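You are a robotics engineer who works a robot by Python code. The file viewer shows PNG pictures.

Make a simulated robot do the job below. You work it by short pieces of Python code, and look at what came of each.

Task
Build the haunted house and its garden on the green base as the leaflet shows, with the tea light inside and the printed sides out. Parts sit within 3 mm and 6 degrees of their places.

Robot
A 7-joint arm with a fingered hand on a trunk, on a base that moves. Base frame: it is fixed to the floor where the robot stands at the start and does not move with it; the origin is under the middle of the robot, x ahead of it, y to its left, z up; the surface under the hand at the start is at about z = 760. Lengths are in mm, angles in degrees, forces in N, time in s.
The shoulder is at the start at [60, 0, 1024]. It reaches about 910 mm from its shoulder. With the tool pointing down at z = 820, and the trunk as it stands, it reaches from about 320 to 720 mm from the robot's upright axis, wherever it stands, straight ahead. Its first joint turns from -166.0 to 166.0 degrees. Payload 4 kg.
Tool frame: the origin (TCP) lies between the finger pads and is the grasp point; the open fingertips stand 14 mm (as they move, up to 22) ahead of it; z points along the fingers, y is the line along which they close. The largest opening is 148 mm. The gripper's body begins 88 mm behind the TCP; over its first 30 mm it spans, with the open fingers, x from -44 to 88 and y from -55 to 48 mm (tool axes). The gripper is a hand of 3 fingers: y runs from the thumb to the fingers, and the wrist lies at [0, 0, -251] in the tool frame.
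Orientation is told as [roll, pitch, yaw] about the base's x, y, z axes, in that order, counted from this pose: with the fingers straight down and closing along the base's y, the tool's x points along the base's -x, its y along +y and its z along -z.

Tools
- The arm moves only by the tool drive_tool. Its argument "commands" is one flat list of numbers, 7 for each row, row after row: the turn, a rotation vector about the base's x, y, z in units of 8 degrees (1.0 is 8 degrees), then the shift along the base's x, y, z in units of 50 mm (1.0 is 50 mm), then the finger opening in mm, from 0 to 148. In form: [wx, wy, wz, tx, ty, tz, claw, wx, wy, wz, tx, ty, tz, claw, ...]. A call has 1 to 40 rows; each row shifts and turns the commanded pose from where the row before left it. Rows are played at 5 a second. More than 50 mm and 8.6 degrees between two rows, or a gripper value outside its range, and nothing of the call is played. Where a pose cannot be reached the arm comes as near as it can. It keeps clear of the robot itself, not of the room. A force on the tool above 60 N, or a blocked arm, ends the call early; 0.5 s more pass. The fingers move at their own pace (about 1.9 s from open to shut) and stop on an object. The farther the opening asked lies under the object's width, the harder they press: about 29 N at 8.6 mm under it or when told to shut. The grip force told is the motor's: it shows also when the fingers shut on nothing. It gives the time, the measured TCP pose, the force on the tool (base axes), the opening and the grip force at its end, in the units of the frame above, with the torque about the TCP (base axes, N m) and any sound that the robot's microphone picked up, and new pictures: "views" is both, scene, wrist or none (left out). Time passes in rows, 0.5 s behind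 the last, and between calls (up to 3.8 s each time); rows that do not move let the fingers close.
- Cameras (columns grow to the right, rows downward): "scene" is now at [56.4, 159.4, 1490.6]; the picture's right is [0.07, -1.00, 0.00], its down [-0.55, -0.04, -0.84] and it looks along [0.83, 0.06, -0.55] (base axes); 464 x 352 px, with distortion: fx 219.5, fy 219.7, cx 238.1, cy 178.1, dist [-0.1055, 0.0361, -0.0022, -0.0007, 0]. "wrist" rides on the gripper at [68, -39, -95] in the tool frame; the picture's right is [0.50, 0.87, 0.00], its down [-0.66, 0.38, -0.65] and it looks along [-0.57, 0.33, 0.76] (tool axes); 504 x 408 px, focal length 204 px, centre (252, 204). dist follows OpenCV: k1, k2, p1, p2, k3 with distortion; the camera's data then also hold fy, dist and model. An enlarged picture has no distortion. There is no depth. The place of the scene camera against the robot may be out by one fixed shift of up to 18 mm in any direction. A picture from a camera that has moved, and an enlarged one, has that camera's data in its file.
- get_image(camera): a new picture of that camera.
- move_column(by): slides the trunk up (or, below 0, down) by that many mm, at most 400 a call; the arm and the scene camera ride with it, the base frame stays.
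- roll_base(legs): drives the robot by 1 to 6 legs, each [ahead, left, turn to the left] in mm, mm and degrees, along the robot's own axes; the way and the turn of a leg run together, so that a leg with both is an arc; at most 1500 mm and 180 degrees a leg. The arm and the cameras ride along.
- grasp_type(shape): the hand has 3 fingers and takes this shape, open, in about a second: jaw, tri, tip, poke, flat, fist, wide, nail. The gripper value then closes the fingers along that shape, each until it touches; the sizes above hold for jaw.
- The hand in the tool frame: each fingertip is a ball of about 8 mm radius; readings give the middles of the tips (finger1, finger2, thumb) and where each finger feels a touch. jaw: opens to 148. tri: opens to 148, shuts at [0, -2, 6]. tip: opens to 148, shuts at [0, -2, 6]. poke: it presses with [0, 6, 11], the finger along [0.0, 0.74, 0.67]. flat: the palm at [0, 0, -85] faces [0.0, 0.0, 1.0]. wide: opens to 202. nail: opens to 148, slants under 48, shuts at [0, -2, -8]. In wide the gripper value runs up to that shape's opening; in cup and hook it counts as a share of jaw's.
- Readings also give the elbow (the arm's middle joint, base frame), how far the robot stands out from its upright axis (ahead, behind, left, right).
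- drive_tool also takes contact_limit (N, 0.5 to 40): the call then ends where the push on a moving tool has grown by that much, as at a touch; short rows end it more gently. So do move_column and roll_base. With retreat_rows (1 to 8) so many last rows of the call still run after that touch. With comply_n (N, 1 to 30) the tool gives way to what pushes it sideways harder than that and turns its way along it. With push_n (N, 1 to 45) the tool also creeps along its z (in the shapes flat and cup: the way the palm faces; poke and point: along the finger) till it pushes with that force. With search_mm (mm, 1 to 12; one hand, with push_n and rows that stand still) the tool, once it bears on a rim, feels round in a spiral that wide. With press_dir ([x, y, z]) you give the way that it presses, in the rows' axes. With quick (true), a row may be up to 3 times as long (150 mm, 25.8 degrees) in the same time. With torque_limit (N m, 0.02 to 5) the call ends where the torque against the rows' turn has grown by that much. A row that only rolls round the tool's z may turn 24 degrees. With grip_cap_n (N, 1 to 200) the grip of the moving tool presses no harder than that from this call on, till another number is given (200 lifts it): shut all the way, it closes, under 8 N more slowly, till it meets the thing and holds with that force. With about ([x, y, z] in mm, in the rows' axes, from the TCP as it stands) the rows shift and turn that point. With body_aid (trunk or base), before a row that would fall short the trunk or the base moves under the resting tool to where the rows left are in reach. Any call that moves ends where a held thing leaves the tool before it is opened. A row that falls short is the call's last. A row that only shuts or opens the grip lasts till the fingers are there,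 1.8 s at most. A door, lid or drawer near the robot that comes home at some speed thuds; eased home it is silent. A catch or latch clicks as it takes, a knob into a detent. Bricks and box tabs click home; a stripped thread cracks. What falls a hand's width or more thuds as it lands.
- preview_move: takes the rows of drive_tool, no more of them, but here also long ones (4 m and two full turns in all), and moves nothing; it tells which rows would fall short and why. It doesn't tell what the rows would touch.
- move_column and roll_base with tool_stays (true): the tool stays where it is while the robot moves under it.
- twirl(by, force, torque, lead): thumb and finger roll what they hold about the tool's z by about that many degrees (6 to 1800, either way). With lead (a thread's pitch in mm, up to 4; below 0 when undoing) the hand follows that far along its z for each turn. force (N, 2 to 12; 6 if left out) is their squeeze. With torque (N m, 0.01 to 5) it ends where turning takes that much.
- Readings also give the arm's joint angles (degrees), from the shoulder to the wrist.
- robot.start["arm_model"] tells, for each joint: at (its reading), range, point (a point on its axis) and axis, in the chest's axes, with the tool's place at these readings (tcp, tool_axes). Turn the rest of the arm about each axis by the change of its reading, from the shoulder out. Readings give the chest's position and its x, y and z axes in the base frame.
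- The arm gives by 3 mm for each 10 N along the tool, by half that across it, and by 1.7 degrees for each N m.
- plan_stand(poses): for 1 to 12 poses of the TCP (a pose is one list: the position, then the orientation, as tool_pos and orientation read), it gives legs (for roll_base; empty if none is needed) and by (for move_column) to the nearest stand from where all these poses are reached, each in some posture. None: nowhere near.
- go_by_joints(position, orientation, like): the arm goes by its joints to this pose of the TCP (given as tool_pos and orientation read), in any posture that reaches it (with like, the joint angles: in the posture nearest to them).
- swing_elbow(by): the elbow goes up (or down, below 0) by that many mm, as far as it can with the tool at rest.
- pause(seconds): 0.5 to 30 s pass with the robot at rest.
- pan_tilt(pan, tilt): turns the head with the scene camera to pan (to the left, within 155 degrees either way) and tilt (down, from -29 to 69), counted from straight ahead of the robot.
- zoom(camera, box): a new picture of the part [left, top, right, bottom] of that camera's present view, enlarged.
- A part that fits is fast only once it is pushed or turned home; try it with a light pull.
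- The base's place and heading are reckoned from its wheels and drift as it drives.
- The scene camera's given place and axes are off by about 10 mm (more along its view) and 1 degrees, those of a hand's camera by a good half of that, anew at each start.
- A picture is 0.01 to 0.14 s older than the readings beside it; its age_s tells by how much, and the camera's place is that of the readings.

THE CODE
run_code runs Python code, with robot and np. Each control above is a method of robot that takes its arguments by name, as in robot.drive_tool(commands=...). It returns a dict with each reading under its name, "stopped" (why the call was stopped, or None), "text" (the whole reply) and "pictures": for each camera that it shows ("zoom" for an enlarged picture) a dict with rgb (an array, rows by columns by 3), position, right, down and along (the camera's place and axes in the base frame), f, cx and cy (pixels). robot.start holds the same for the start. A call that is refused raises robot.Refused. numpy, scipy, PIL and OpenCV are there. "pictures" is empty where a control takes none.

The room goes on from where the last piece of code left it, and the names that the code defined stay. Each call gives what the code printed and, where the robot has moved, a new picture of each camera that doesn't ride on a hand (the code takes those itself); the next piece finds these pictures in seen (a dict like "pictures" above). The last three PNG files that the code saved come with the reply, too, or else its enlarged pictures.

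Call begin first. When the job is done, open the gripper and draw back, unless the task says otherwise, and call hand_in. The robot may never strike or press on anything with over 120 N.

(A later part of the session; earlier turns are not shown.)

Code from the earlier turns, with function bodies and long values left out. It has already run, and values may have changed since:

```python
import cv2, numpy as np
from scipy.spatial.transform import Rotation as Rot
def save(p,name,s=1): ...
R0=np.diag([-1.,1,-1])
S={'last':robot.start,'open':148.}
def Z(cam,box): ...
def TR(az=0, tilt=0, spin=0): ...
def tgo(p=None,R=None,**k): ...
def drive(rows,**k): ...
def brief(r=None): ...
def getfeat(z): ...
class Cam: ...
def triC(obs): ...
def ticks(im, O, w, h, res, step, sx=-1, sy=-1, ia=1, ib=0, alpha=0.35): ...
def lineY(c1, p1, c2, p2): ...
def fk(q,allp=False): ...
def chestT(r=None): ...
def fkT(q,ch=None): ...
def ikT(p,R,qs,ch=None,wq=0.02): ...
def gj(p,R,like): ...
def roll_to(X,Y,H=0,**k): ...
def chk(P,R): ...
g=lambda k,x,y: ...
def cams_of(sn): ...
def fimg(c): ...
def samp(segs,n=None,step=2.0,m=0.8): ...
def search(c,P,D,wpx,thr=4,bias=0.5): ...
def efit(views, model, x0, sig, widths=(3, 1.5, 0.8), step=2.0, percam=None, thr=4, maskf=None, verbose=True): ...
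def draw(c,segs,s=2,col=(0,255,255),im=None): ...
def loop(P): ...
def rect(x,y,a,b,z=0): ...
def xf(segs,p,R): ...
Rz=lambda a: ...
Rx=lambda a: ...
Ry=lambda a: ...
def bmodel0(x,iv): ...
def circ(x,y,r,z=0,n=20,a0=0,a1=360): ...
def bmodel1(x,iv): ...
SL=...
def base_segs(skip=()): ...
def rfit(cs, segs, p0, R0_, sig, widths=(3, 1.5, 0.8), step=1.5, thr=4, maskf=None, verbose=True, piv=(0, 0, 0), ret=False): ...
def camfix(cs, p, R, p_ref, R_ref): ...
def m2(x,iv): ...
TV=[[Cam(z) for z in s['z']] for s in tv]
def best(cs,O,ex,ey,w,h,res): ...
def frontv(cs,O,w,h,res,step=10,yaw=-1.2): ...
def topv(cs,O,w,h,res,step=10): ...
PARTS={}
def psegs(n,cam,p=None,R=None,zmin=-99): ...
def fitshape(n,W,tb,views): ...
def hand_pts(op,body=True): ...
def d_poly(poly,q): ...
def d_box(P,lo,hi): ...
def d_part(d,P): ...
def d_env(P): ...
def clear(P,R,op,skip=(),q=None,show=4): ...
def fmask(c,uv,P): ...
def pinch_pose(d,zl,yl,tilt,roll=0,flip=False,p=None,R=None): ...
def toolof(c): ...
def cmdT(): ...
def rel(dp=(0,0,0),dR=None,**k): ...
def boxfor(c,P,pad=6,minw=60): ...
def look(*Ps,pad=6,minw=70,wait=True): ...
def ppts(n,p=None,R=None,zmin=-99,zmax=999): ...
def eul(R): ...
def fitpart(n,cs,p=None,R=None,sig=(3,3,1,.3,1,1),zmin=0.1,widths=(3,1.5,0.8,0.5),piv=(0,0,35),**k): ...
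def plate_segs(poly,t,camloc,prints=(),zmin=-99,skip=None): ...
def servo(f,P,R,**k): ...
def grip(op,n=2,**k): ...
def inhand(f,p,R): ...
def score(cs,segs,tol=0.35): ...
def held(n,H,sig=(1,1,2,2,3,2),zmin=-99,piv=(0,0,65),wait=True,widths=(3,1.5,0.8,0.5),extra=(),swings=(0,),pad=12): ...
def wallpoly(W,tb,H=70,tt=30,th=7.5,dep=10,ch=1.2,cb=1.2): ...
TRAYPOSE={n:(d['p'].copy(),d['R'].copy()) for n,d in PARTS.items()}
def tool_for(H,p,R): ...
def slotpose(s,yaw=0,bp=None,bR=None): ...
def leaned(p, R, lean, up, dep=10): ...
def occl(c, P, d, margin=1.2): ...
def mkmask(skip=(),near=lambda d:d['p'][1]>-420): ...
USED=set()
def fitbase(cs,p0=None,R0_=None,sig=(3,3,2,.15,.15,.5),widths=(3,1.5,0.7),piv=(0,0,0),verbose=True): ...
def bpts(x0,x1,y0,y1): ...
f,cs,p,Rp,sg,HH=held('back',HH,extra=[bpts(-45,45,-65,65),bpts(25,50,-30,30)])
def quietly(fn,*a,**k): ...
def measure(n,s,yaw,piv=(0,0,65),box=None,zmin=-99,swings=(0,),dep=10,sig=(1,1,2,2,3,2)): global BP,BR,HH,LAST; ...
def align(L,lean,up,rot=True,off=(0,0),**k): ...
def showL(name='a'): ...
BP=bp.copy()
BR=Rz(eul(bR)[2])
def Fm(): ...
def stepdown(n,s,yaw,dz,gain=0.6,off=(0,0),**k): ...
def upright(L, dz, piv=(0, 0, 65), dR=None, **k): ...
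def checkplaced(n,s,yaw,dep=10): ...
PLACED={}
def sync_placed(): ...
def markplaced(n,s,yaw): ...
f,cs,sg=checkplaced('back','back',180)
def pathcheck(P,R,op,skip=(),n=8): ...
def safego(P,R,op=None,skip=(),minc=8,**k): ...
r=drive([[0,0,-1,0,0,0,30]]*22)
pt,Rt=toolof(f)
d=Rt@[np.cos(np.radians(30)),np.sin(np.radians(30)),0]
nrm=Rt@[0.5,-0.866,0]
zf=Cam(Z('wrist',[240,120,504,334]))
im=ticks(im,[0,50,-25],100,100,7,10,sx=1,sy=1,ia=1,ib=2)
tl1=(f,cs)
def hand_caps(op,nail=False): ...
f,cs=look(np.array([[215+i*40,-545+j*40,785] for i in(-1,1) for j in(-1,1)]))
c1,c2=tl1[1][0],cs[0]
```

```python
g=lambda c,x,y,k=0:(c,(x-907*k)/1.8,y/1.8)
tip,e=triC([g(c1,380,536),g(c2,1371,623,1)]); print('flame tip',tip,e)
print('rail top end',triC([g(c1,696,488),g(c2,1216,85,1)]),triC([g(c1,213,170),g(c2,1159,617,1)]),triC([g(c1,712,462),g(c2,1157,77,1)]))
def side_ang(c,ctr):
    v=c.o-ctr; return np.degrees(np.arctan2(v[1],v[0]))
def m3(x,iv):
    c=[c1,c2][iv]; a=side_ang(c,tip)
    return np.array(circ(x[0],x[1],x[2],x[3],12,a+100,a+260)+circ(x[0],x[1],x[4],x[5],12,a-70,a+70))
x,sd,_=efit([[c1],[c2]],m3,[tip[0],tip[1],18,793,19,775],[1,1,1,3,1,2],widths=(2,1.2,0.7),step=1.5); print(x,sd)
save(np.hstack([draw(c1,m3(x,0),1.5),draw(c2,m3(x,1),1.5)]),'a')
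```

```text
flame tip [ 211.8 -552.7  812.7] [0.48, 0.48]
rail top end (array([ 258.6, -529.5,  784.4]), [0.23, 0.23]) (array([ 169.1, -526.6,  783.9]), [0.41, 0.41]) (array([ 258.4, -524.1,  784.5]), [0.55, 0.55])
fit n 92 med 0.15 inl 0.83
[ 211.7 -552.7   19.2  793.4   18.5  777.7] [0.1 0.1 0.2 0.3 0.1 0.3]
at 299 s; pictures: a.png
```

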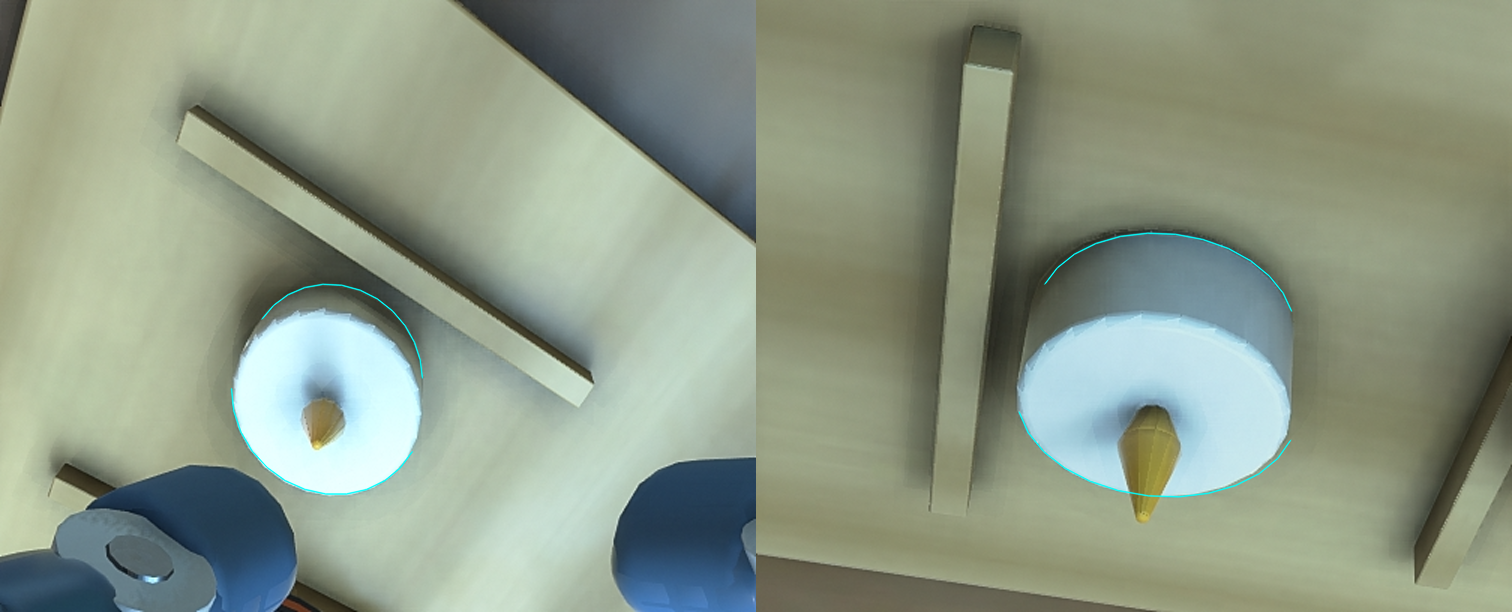

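```python
def rev_segs(circles,camloc):
    # circles: (r,z,mode) mode: 'all','near','far'
    a=np.degrees(np.arctan2(camloc[1],camloc[0])); s=[]
    for r,z,m in circles:
        s+= circ(0,0,r,z,24) if m=='all' else circ(0,0,r,z,12,a-70,a+70) if m=='near' else circ(0,0,r,z,12,a+100,a+260)
    return np.array(s)
def psegs(n,cam,p=None,R=None,zmin=-99):
    d=PARTS[n]; p=d['p'] if p is None else p; R=d['R'] if R is None else R
    cl=R.T@(cam.o-p)
    if 'segf' in d: return d['segf'](cl)
    if 'circles' in d: return rev_segs(d['circles'],cl)
    return plate_segs(d['poly'],d['t'],cl,d.get('prints',()),zmin)
def ppts(n,p=None,R=None,zmin=-99,zmax=999):
    d=PARTS[n]; p=d['p'] if p is None else p; R=d['R'] if R is None else R
    if 'rev' in d: Q=np.array([[r*np.cos(a),r*np.sin(a),z] for r,z in d['rev'] for a in np.arange(8)*np.pi/4])
    elif 'box' in d: lo,hi=d['box']; Q=np.array([[x,y,z] for x in(lo[0],hi[0]) for y in(lo[1],hi[1]) for z in(lo[2],hi[2])])
    elif 'prism' in d: Q=np.array([[x,y,z] for y,z in d['prism'] for x in(-d['len']/2,d['len']/2)])
    else: Q=np.array([[0,y,np.clip(z,zmin,zmax)] for y,z in d['poly']])
    return Q@R.T+p
PARTS['light']=dict(rev=[(-1,0),(19,0),(19,18),(4,18),(4,37),(-1,37)],circles=[(19,17,'far'),(18.8,0.6,'near')],p=np.array([211.7,-552.7,776.3]),R=np.eye(3))
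PARTS['rail1']=dict(box=([-45,-3,0],[45,3,8]),p=np.array([213.5,-525.5,776.3]),R=Rz(-1.75))
PARTS['disk']=dict(rev=[(-1,0),(21,0),(21,8),(31,8),(31,16),(17,16),(17,24),(-1,24)],p=np.array([229,-632,776.3]),R=np.eye(3))
def round_pose(c,h,spin,tilt):
    R=Rz(spin+90)@Ry(-tilt)@Rz(-90)@R0; return np.array(c)+[0,0,h]-6*R[:,2],R
P,R=round_pose(PARTS['light']['p'],12.7,-120,8); print(clear(P,R,46,show=6))
P2,R2=round_pose(BP,12.7+1.5,-90,8); q,e=ikT(P2,R2,[-17,70,0,40,0,60,17]); print(q,e,clear(P2,R2,46,q=q))
safego(P+[0,0,70],R,op=100); safego(P+[0,0,35],R,op=46)
f,cs=look(ppts('light'),pad=15)
p,Rp,sg=fitpart('light',cs,sig=(2,2,.7,.01,.01,.01),piv=(0,0,10)); print(p)
save(draw(cs[0],sg,1.5),'a')
```

```text
[(0.6, 'rail1', 0), (0.9, 'leaflet', 11), (1.7, 'tray', 0), (3.7, 'light', 0), (7.4, 'disk', 7), (16.7, 'table', 0)]
[-19.8  70.2  -1.8  50.6  -1.2  51.6  20. ] 0.0054010671410297355 [(2.4, 'back', 8), (3.4, 'base', 0), (22.4, 'table', 0), (49.0, 'leaflet', 12)]
NOT GOING [ 211.  -552.3  829.9] [('leaflet', (5.2, 11)), ('disk', (21.7, 6))] 0.0 [ 21.6  40.2  -0.3 109.   -2.5  22.9  10.4]
Traceback (most recent call last):
  File "code69", line 28, in <module>
    safego(P+[0,0,70],R,op=100); safego(P+[0,0,35],R,op=46)
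                                 ~~~~~~^^^^^^^^^^^^^^^^^^^^
  File "code66", line 13, in safego
    if w[0][1][0]<minc or e>1: print('NOT GOING',P,w,e,q); raise RuntimeError('unsafe')
                                                           ^^^^^^^^^^^^^^^^^^^^^^^^^^^^
RuntimeError: unsafe
at 302 s; pictures: scene
```

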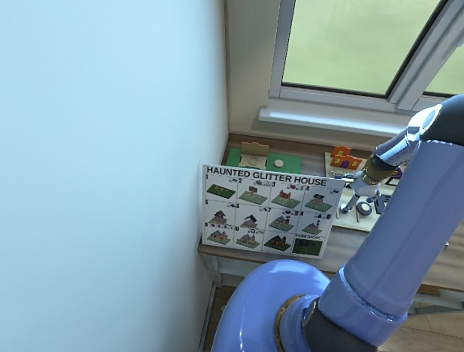

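```python
def d_env(P):
    xz=P[:,[0,2]]
    lf=np.minimum(np.hypot(np.maximum(0,-455-P[:,1]),d_poly([(5,760),(202,760),(202,770),(22,770),(164,1026),(153,1030)],xz)),np.hypot(np.maximum(0,-400-P[:,1]),d_poly([(5,760),(202,760),(160,1030),(153,1030)],xz)))
    return dict(sill=d_box(P,[531,-1400,895],[700,-160,935]),wall=np.minimum(580-P[:,0],-16-P[:,1]),table=d_box(P,[-22,-1320,0],[600,0,760]),
      tray=d_box(P,[130,-955,750],[520,-485,776]),base=d_box(P,[232,-380,750],[463,-45,779.5]),leaflet=lf)
safego(P+[0,0,35],R,op=46)
f,cs=look(ppts('light'),pad=15)
p,Rp,sg=fitpart('light',cs,sig=(2,2,.7,.01,.01,.01),piv=(0,0,10)); print(p)
P,R=round_pose(p,12.7,-120,8)
servo(f,P+[0,0,6],R,step=5,contact_limit=2.5)
f,cs=look(ppts('light'),pad=15)
p,Rp,sg=fitpart('light',cs,p,sig=(2,2,.7,.01,.01,.01),piv=(0,0,10)); print(p)
P,R=round_pose(p,12.7,-120,8)
servo(f,P,R,step=2,contact_limit=2.5)
f,cs=look(ppts('light'),pad=25)
p,Rp,sg=fitpart('light',cs,p,sig=(2,2,.7,.01,.01,.01),piv=(0,0,10)); print(p,round_pose(p,12.7,-120,8)[0]-toolof(f)[0])
save(draw(cs[0],sg,1.5),'a')
```

```text
fit n 47 med 0.05 inl 0.96 d [-0.02, -0.1, -0.13, 0.0, 0.0, -0.0] sd [0.09, 0.19, 0.3, 0.01, 0.01, 0.01]
[ 211.4 -552.4  775.4]
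 servo [  1.3  -1.6 -31.1] [-0.01, 0.17, 0.1]
t 305.1 T-pos [ 211.6 -552.5  800.3] F [-0.3  0.8  0.1] Tq [-0.01, 0.0, -0.01] open 45.7 grip 0.1 stop None {}
 fit n 45 med 0.03 inl 1.00 d [-0.02, -0.02, -0.01, -0.0, 0.0, -0.0] sd [0.1, 0.19, 0.24, 0.01, 0.01, 0.01]
[ 210.9 -552.9  775.6]
 servo [-0.8 -1.  -6.3] [-0.06, 0.3, 0.14]
t 307.2 T-pos [ 210.9 -553.5  794.4] F [-1.  -0.4  1.4] Tq [0.02, 0.0, -0.01] open 45.5 grip 0.0 stop stopped in row 4: the force on the tool changed by as much as was asked; the commanded pose now lies on the row's line, as far along as the tool got {'touch': [None, None, [0.6, -32.8, 14.4]]}
 fit n 46 med 0.06 inl 1.00 d [-0.02, -0.04, -0.06, -0.0, 0.0, -0.0] sd [0.1, 0.2, 0.25, 0.01, 0.01, 0.01]
[ 211.9 -552.2  775.3] [0.2 1.1 0.2]
at 308 s; pictures: scene, a.png
```

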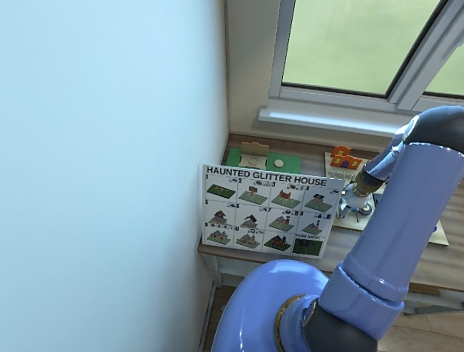

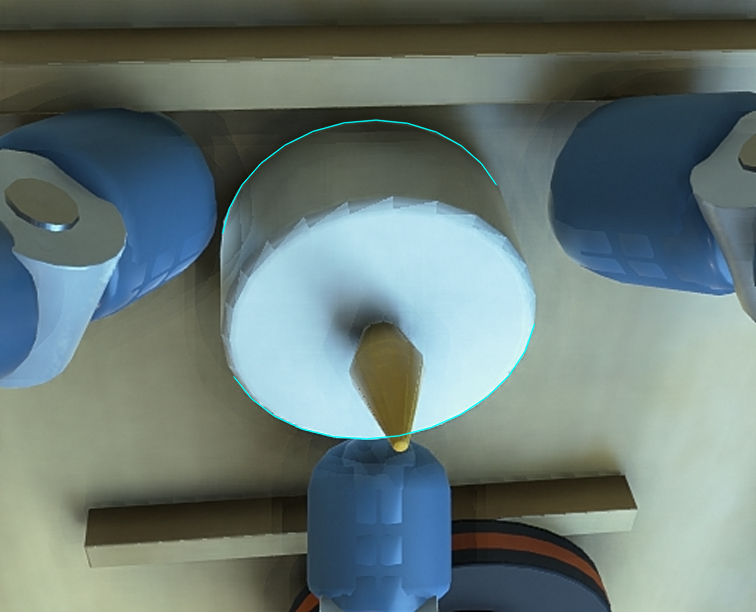

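```python
rel([0,0.5,0.8],quiet=True)
grip(41,2,grip_cap_n=7); r=grip(20,4); print(r['fingertips'])
f,cs=look(ppts('light'),pad=25)
p,Rp,sg=fitpart('light',cs,p,sig=(2,2,.7,.01,.01,.01),piv=(0,0,10)); HH=inhand(f,p,Rp); print(p,HH[0])
r=rel([0,0,25],step=5); print(r['fingertips'])
f,cs,p,Rp,sg,HH=held('light',HH,sig=(1,1,1,3,3,.01),piv=(0,0,10),pad=25)
save(draw(cs[0],sg,1.5),'a')
```

```text
t 309.0 T-pos [ 210.1 -553.7  795. ] F [0.4 0.5 0.1] Tq [0.01, 0.02, 0.01] open 41.6 grip 0.0 stop None {}
t 310.4 T-pos [ 210.1 -553.7  794.9] F [1.  1.  0.4] Tq [0.03, -0.01, 0.03] open 33.5 grip 7.2 stop None {'touch': [[16.5, 10.1, 5.3], [-17.2, 8.9, 5.4], [-1.0, -18.2, 6.6]]}
[[22.1, 11.8, 5.8], [-21.1, 11.9, 5.6], [0.0, -23.9, 6.2]]
 fit n 42 med 0.05 inl 0.90 d [-0.02, -0.01, 0.03, -0.0, -0.0, -0.0] sd [0.12, 0.21, 0.27, 0.01, 0.01, 0.01]
[ 213.2 -553.   776.4] [ 1.2 -1.1 19.2]
t 312.2 T-pos [ 210.5 -552.3  821.8] F [ 0.2 -0.3  0.1] Tq [-0.01, -0.02, 0.01] open 33.5 grip 7.0 stop None {'touch': [[17.5, 10.5, 4.7], [-16.9, 8.7, 6.3], [-1.2, -19.3, 5.8]]}
[[22.1, 11.8, 5.8], [-21.1, 11.9, 5.6], [0.0, -23.9, 6.2]]
fit n 42 med 0.04 inl 0.90 d [-0.05, 0.05, 0.08, 0.18, -0.18, -0.0] sd [0.16, 0.25, 0.38, 1.33, 1.43, 0.01] scores [40]
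light at [ 214.2 -552.7  801. ] [-0.51, -1.33, 0.0] in-hand pivot [1.01, 0.2, 9.34] turned [-0.42, -1.29, -0.0]
at 313 s; pictures: scene, a.png
```

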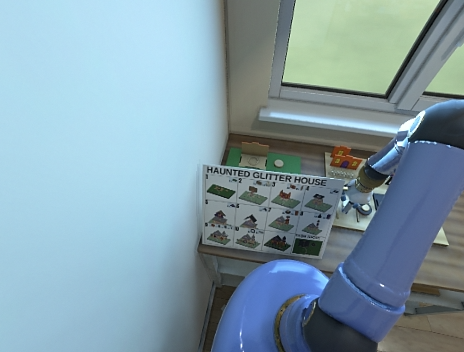

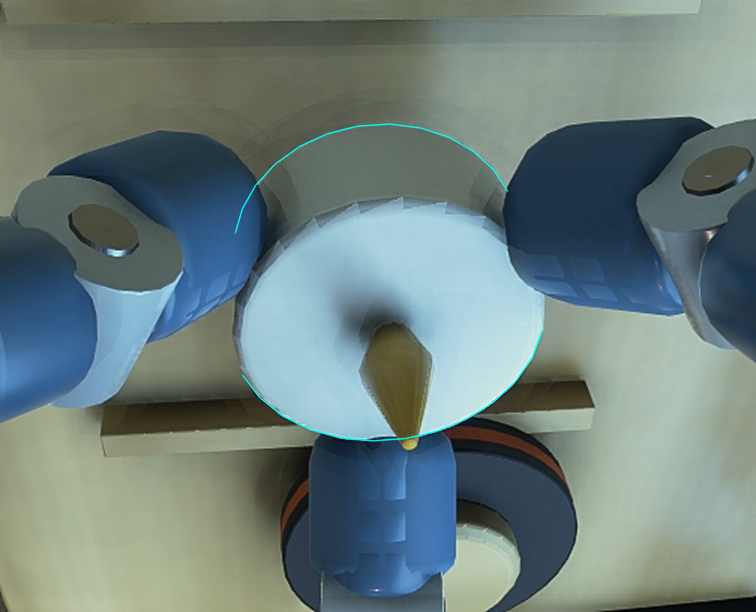

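```python
def plan_round(H,p,spin_deg):
    # keep the held part's present tilt; turn about the vertical
    pt,Rt=cmdT(); R=Rz(spin_deg)@Rt; return np.array(p)-R@H[0],R
P,R=plan_round(HH,BP+[-10,0,100],30)
safego([290,-550,900],cmdT()[1],skip=['light'],step=20)
safego([330,-400,900],R,skip=['light'],step=25)
safego(P,R,skip=['light'],step=25)
safego(P+[0,0,-82],R,skip=['light'],step=12,minc=6); print(S['last']['joint angles'])
def measure_r(n,target,box,piv=(0,0,10),sig=(1,1,1,2,2,.01),pad=20):
    global HH,BP,BR,LAST
    (f,cs,p,Rp,sg,HH),txt=quietly(held,n,HH,piv=piv,extra=[bpts(*box)],sig=sig,pad=pad)
    PARTS[n].update(p=p,R=Rp)
    bp,bR=fitbase([f],widths=(4,2),verbose=False); (bp,bR),t2=quietly(fitbase,cs,bp,bR,widths=(1.2,0.6),piv=(target[0],target[1],0))
    ps=bp+bR@target; e=(p-ps)@bR
    print(n,'-target',e.round(2).tolist(),'axis',(bR.T@Rp[:,2]*57.3)[:2].round(1).tolist(),'|',txt.split('\n')[0][:28],txt.split('in-hand')[1].strip(),'|',t2[:28],'F',Fm())
    BP=bp; BR=Rz(eul(bR)[2]); sync_placed()
    LAST=dict(f=f,cs=[cs[0],cs[1],cs[0]],p=p,R=Rp,sg=sg,bp=bp,bR=bR,ps=ps,e=e,n=n); return LAST
L=measure_r('light',[0,0,0],(-100,40,-65,65)); showL()
```

```text
[-17.5, 65.7, 4.1, 56.8, -8.4, 50.5, 23.7]
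light -target [-10.15, 1.19, 19.8] axis [-1.8, -0.5] | fit n 41 med 0.04 inl 0.93 d pivot [0.96, 0.47, 9.0] turned [0.19, -0.39, 0.0] |  fit n 361 med 0.06 inl 0.97 F [ 0.2 -0.2 -0. ]
at 321 s; pictures: scene, a.png
```

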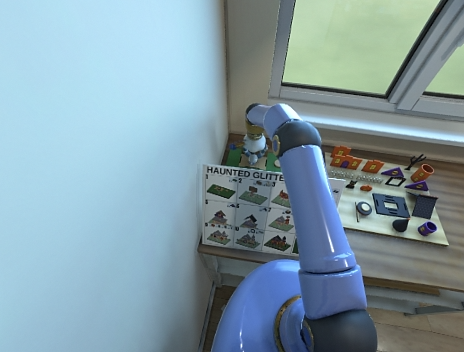

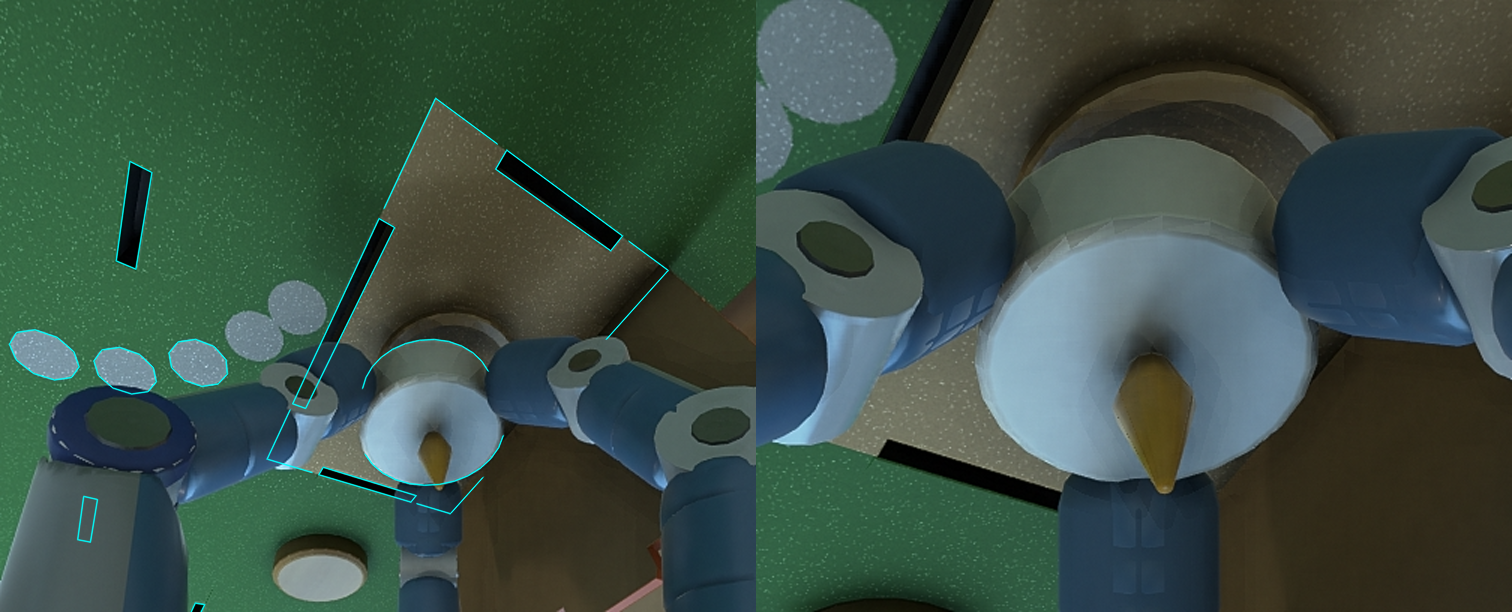

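```python
def to_r(L,up,gain=1,**k):
    e=L['e']; k.setdefault('step',3); k.setdefault('quiet',True)
    return rel([-e[0]*gain,-e[1]*gain,up-e[2]],**k)
box=(-100,40,-65,65)
to_r(L,8,contact_limit=2.5); L=measure_r('light',[0,0,0],box)
to_r(L,5.5,contact_limit=2.5); L=measure_r('light',[0,0,0],box)
print(clear(*toolof(L['f']),36,skip=['light']))
showL()
```

```text
light -target [1.76, 0.5, 7.64] axis [-2.4, -0.2] | fit n 42 med 0.05 inl 0.93 d pivot [0.9, 0.44, 9.11] turned [-0.27, -0.63, 0.0] |  fit n 377 med 0.06 inl 0.98 F [-0.2  0.4 -0.6]
light -target [0.07, -0.67, 6.38] axis [-2.2, -0.4] | fit n 41 med 0.04 inl 0.98 d pivot [0.93, 0.46, 9.03] turned [0.26, 0.19, -0.0] |  fit n 374 med 0.05 inl 0.98 F [-0.4  0.1 -0. ]
[(4.3, 'back', 8), (8.9, 'base', 0), (28.4, 'table', 0), (61.9, 'wall', 11)]
at 324 s; pictures: scene, a.png
```

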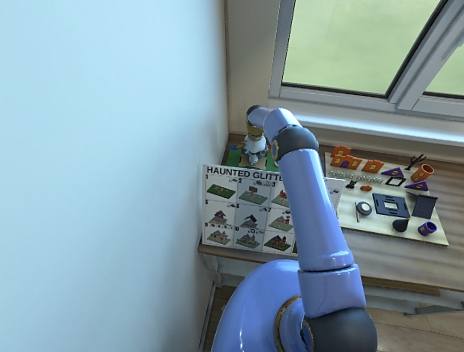

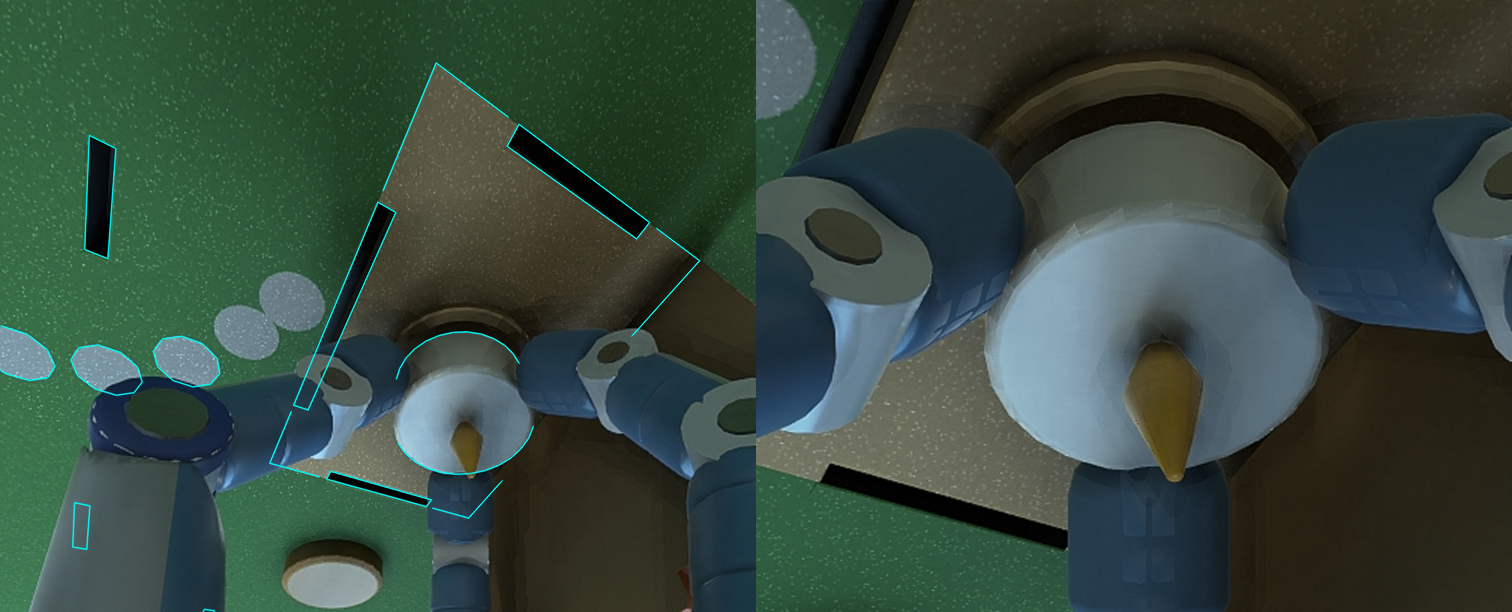

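```python
r=to_r(L,0.5,gain=0.6,step=1,contact_limit=2.5); brief(); L=measure_r('light',[0,0,0],box); showL()
```

```text
t 325.5 T-pos [ 394.5 -167.8  799. ] F [ 0.5  0.  -0.2] Tq [-0.02, 0.02, 0.0] open 34.8 grip 7.0 stop None {'touch': [[17.2, 10.5, 4.7], [-16.4, 9.8, 4.6], [-1.2, -17.5, 5.8]]}
light -target [0.45, -0.38, 0.06] axis [-0.9, -1.2] | fit n 39 med 0.06 inl 0.92 d pivot [0.68, 0.76, 9.4] turned [0.75, 1.27, -0.0] |  fit n 362 med 0.06 inl 0.97 F [-0.3  0.6  0. ]
at 326 s; pictures: scene, a.png
```

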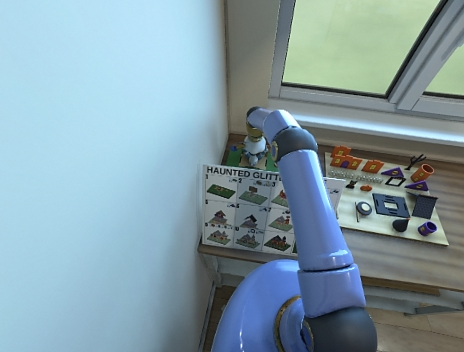

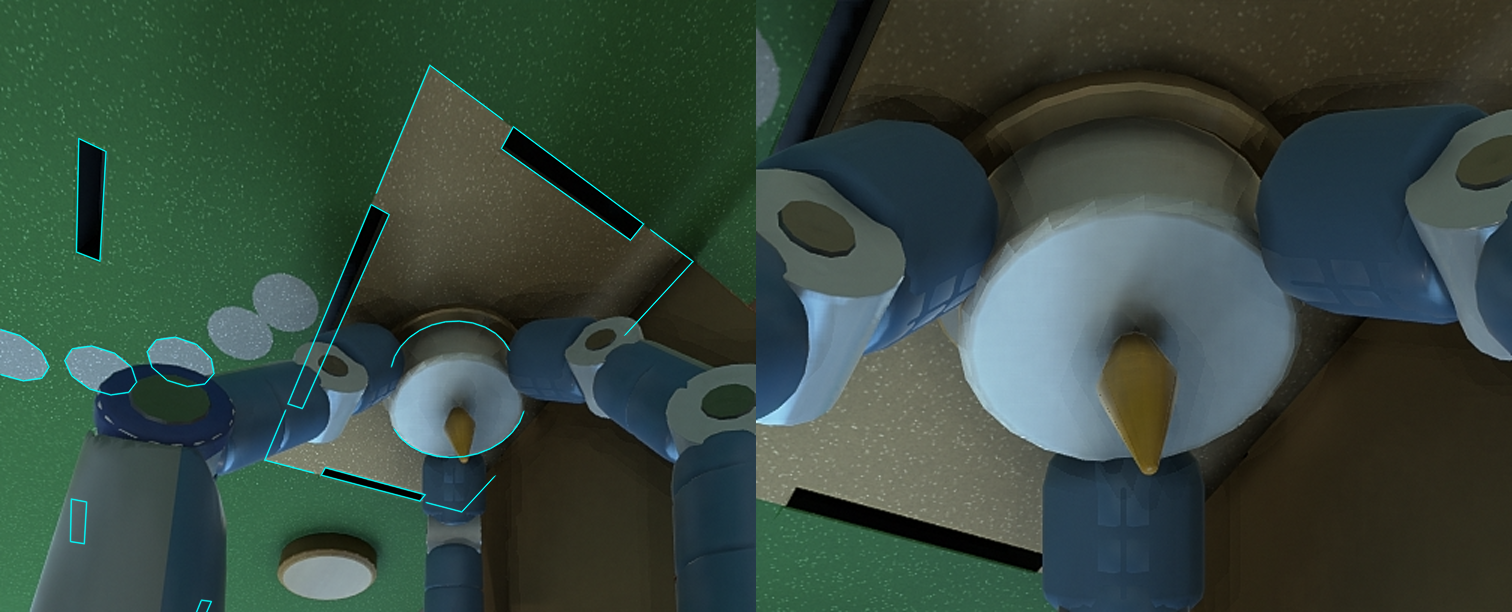

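```python
grip(42,3)
rel([-0.5,0,18],step=4,contact_limit=3,quiet=True)
rel([-8,0,15],step=5,contact_limit=3,quiet=True)
rel([-5,0,60],step=12,contact_limit=4)
PLACED['light']=(np.zeros(3),np.eye(3)); sync_placed()
f,cs,sg=checkplaced('back','back',180)
f,c2=look(ppts('light'),pad=25); p,Rp,sg2=fitpart('light',c2,sig=(2,2,.7,.01,.01,.01),piv=(0,0,10)); print(p-BP)
save(np.hstack([draw(cs[0],sg,1.3),draw(c2[0],[],1.3)]),'a')
```

```text
t 327.4 T-pos [ 394.6 -167.7  799. ] F [ 0.   0.4 -0.4] Tq [0.03, 0.05, -0.03] open 40.5 grip 0.1 stop None {}
t 332.9 T-pos [ 378.5 -167.2  892. ] F [0.  0.9 0.1] Tq [-0.0, -0.03, 0.0] open 40.3 grip 0.0 stop None {}
 fit n 253 med 0.05 inl 1.00 d [0.03, -0.0, -0.05, -0.03, -0.0, 0.01] sd [0.04, 0.05, 0.2, 0.13, 0.13, 0.05]
 fit n 257 med 0.07 inl 0.93 d [0.14, -0.04, -0.07, -0.1, -0.06, -0.12] sd [0.11, 0.07, 0.18, 0.1, 0.08, 0.09]
placed back [0.05, 0.72, -0.14] [0.06, 0.11, 0.05]
 fit n 45 med 0.10 inl 0.76 d [0.17, 0.02, -0.12, -0.0, -0.0, -0.0] sd [0.18, 0.17, 0.45, 0.01, 0.01, 0.01]
[ 0.  -0.4 -1.2]
at 334 s; pictures: scene, a.png
```

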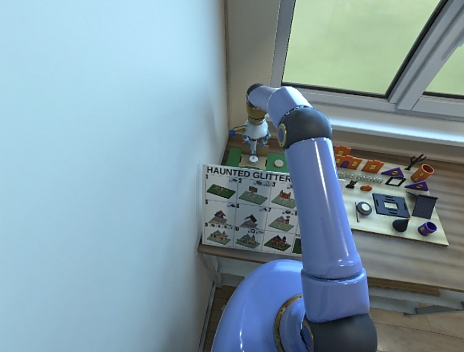

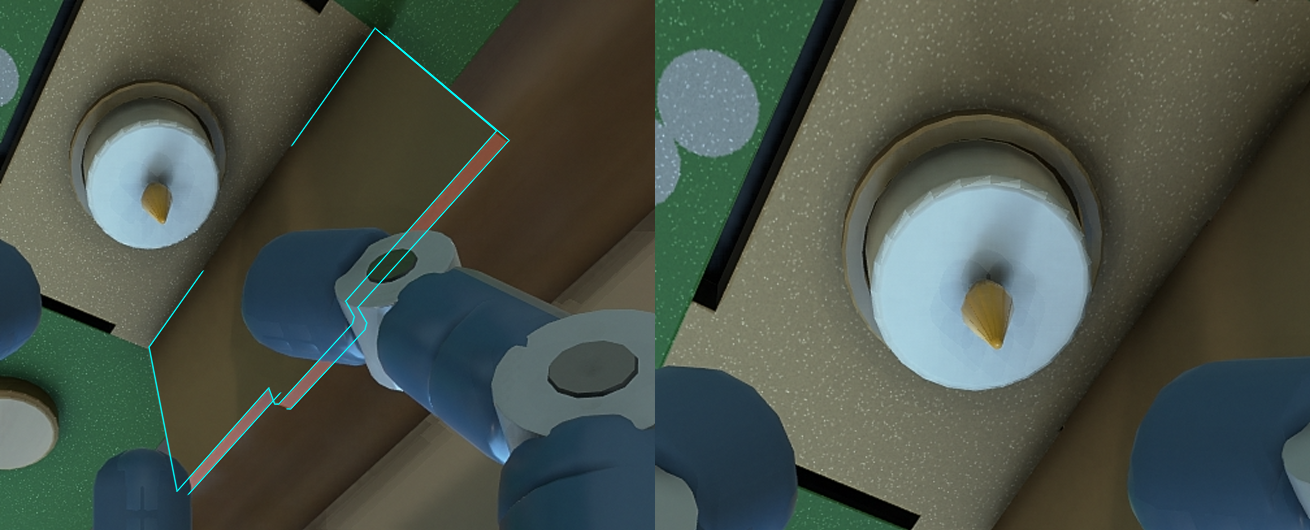

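```python
TRO=np.array([437.8,-573.7,774.6]); TRR=Rz(-1.75)
def trayp(row,y): return TRO+TRR@[ {1:55.1,2:0,3:-55.1,4:-110.2}[row],y,0]
def rowview(cs,row,y,w,h,res,z0=30,step=10):
    O=trayp(row,y)+TRR@[-2,0,z0]
    return ticks(best(cs,O,TRR@[0,-1,0],[0,0,-1],w,h,res),[0,y,z0],w,h,res,step,ia=1,ib=2,alpha=0.2)
print([ (n,(TRAYPOSE[n][0]-TRO)@TRR) for n in TRAYPOSE])
save(np.vstack([rowview(TV[2],3,-275,220,80,8),rowview(TV[0],3,-140,220,80,8)]),'a')
save(np.vstack([np.hstack([rowview(TV[2],2,-225,120,120,7,50),rowview(TV[2],1,-310,100,120,7,50)]),rowview(TV[4],4,-20,220,60,7,25)]),'b')
```

```text
[('back', array([  55.1, -149.5,   -0.4])), ('front', array([0. , 0. , 0.2])), ('sideA', array([55.1, 20.9, -0.1])), ('sideB', array([  -0. , -119.5,   -0. ]))]
at 334 s; pictures: a.png, b.png
```

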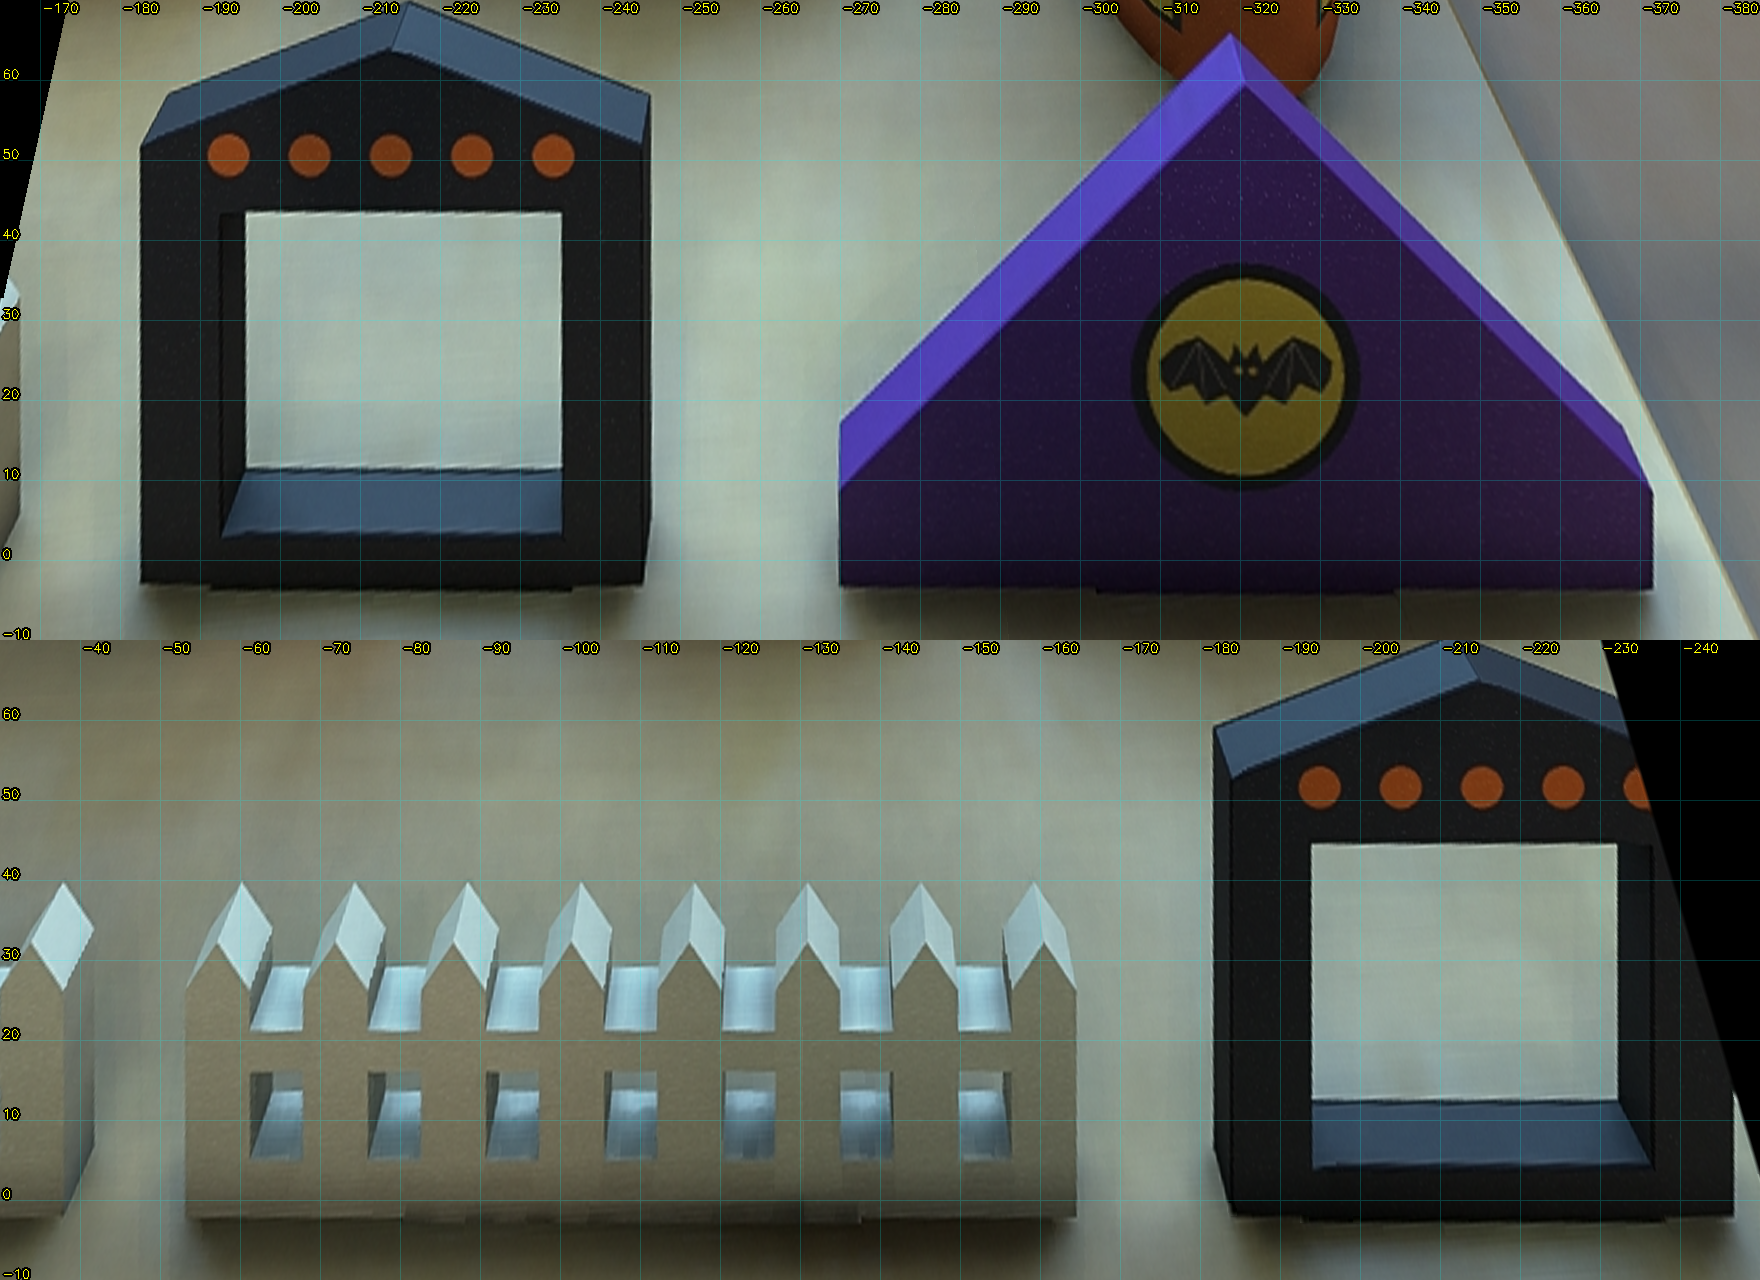

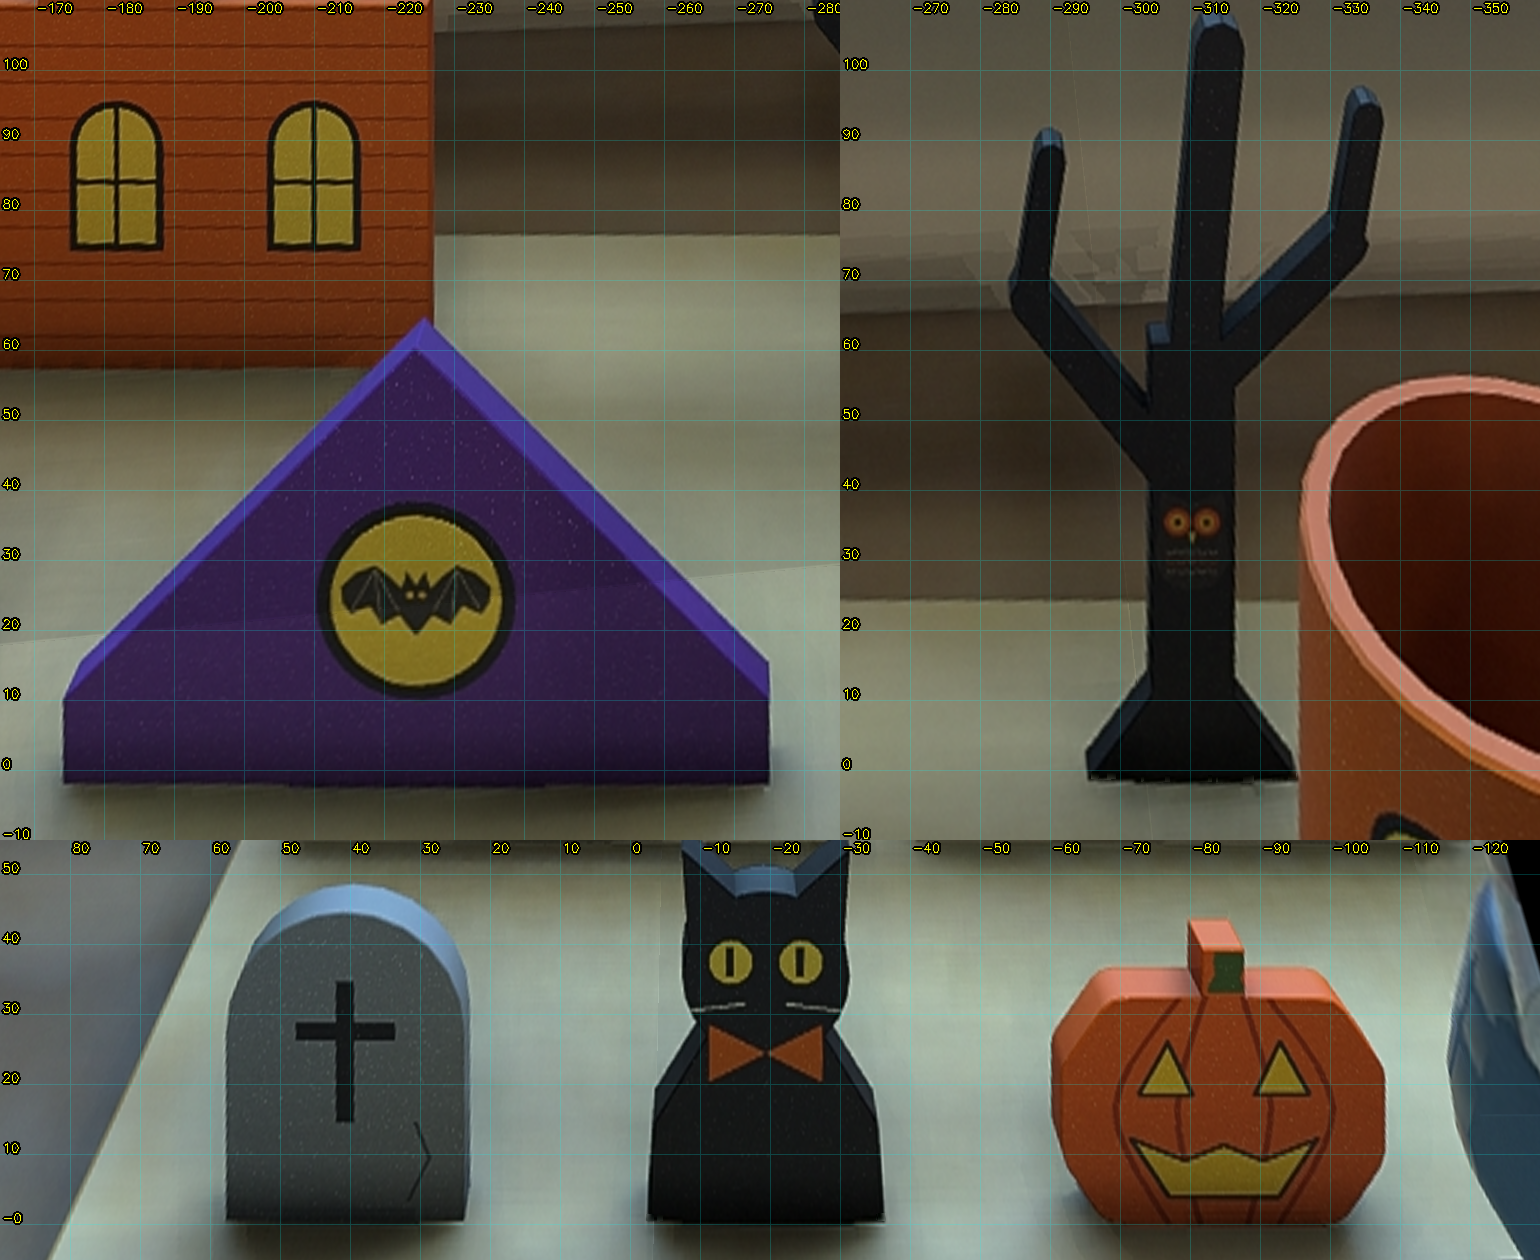

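```python
def tab(tb,dep=10,cb=1.2): return [(-tb/2,0),(-tb/2,-dep+cb),(-tb/2+cb,-dep),(tb/2-cb,-dep),(tb/2,-dep+cb),(tb/2,0)]
def sym(right,tb,dep=10):
    left=[(-y,z) for y,z in right[::-1] if y!=0]; out=tab(tb,dep)+list(right)+left
    return out
def circ2(y,z,r,n=16): return [(a[:2],b[:2]) for a,b in circ(y,z,r,0,n)]
def rect2(y,z,a,b): return [(p[:2],q[:2]) for p,q in rect(y,z,a,b)]
gable=sym([(50,0),(50,12),(0,62)],36,7.5)
gate=sym([(31,0),(31,54),(0,66)],44)
fr=[(55,0)]
for k in range(8):
    c=51-k*102/7; fr+=[(c+4,28),(c,34),(c-4,28)]+([(c-4,23),(c-102/7+4,23)] if k<7 else [])
fence=tab(56)+fr+[(-55,0)]
tomb=sym([(17,0)]+[(17*np.cos(a),27+17*np.sin(a)) for a in np.radians(np.arange(0,90,15))]+[(0,44)],20)
cat=sym([(17,0),(15.7,15),(9.5,27.5),(11.6,32),(11.8,38),(11.2,41),(11.5,53),(4,46.5),(0,47.2)],24)
pump=sym([(16,0),(21,5),(23,12),(23,20),(19,27),(12,32),(2.7,32),(2.7,39)],28)
tree=tab(16)+[(15,0),(6,12),(6,43),(25.3,67),(22.3,89),(18,88),(20,70),(6,52),(6,62),(3,62),(-0.7,105),(-4,108),(-7.3,104),(-4.5,62.5),(-20.5,78),(-22.5,95.5),(-27,95),(-25,75),(-6,56),(-6,12),(-15,0)]
for n,poly,row,y,pr in [('gab1',gable,2,-224.5,circ2(0,26,12.2)),('gab2',gable,3,-320.5,circ2(0,26,12.2)),('gate',gate,3,-214,sum([circ2(y,52.7,2.6,8) for y in(-20,-10,0,10,20)],[])+rect2(0,26,42,40)[2:3]),('fen1',fence,3,-108.8,[]),('fen2',fence,3,15,[]),('tomb',tomb,4,40.8,rect2(0,24,2.4,20)+rect2(0,27,14,2.4)),('cat',cat,4,-19.3,circ2(5,37,3,8)+circ2(-5,37,3,8)),('pump',pump,4,-84.5,[]),('tree',tree,1,-310.2,[])]:
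    PARTS[n]=dict(poly=poly,t=4.,p=trayp(row,y),R=TRR.copy(),prints=pr)
for cs in TV:
    for c in cs: c.op=147
ims=[]
for n,k in [('gab1',2),('gab2',2),('gate',2),('tree',2),('fen1',0),('fen2',1),('tomb',4),('cat',4),('pump',4)]:
    p,Rp,sg=fitpart(n,TV[k][1:],sig=(1,3,.3,.1,.5,.5),zmin=0,piv=(0,0,0),widths=(2,1.2,.8,.5)); print(n,(p-TRO)@TRR,eul(Rp)); 
    PARTS[n]['p']=trayp({'gab1':2,'tree':1,'tomb':4,'cat':4,'pump':4}.get(n,3),((p-TRO)@TRR)[1])
    ims.append((k,sg))
PARTS['tower']=dict(rev=[(-1,0),(25,0),(25,82),(-1,82)],p=np.array([433,-918,775.]),R=np.eye(3))
PARTS['purple']=dict(rev=[(-1,0),(21,0),(21,46),(-1,46)],p=np.array([170,-866,775.]),R=np.eye(3))
PARTS['cone']=dict(rev=[(-1,0),(27,0),(27,15),(3,66),(-1,66)],p=np.array([167,-765,775.]),R=np.eye(3))
PARTS['ceil']=dict(box=([-48,-68,0],[48,68,8]),p=np.array([265,-754,775.]),R=Rz(0))
PARTS['roof']=dict(prism=[(-60,0),(60,0),(3,60),(3,72),(-3,72),(-3,60)],len=76,p=np.array([288,-877,775.]),R=Rz(88))
save(np.hstack([draw(TV[k][0],np.vstack([s for kk,s in ims if kk==k]),1.8) for k in (2,4)]),'a')
```

```text
fit n 428 med 0.03 inl 1.00 d [-0.03, -0.01, 0.02, -0.01, -0.0, -0.01] sd [0.14, 0.07, 0.18, 0.06, 0.09, 0.07]
gab1 [  -1.4 -224.9   -0.1] [-0.04, -0.06, -1.82]
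 fit n 300 med 0.02 inl 1.00 d [-0.03, 0.01, 0.05, -0.0, 0.0, -0.0] sd [0.09, 0.08, 0.19, 0.07, 0.07, 0.05]
gab2 [ -56.7 -319.9    0.1] [-0.02, 0.03, -1.85]
 fit n 316 med 0.07 inl 0.99 d [-0.03, -0.03, 0.05, -0.04, 0.01, -0.02] sd [0.1, 0.07, 0.18, 0.07, 0.09, 0.08]
gate [ -56.6 -214.9    0.2] [-0.13, 0.09, -1.86]
 fit n 471 med 0.15 inl 0.69 d [-0.02, -0.05, 0.07, -0.03, -0.22, -0.04] sd [0.23, 0.08, 0.23, 0.05, 0.1, 0.24]
tree [  53.5 -310.1    0.2] [-0.25, -0.53, -1.87]
 fit n 323 med 0.03 inl 0.95 d [-0.04, -0.01, 0.1, -0.01, -0.02, -0.01] sd [0.07, 0.04, 0.13, 0.08, 0.1, 0.05]
fen1 [ -56.3 -109.1    0.6] [-0.02, -0.02, -1.76]
 fit n 322 med 0.03 inl 0.95 d [-0.07, -0.01, 0.15, -0.01, -0.01, -0.02] sd [0.07, 0.04, 0.13, 0.08, 0.11, 0.05]
fen2 [-55.4  15.1   0.8] [0.01, -0.04, -1.76]
 fit n 227 med 0.04 inl 0.97 d [-0.09, -0.01, 0.11, -0.02, -0.02, -0.09] sd [0.18, 0.06, 0.22, 0.09, 0.18, 0.23]
tomb [-110.3   40.6    0.6] [-0.09, 0.15, -1.69]
 fit n 189 med 0.12 inl 0.80 d [-0.08, -0.0, 0.18, -0.02, -0.08, -0.09] sd [0.22, 0.05, 0.26, 0.08, 0.18, 0.3]
cat [-110.3  -19.4    0.6] [-0.04, -0.17, -2.01]
 fit n 114 med 0.14 inl 0.78 d [-0.22, 0.11, 0.15, -0.0, 0.08, -0.04] sd [0.21, 0.15, 0.27, 0.1, 0.24, 0.24]
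pump [-110.6  -84.3    0.6] [-0.01, 0.32, -2.66]
at 334 s; pictures: a.png
```

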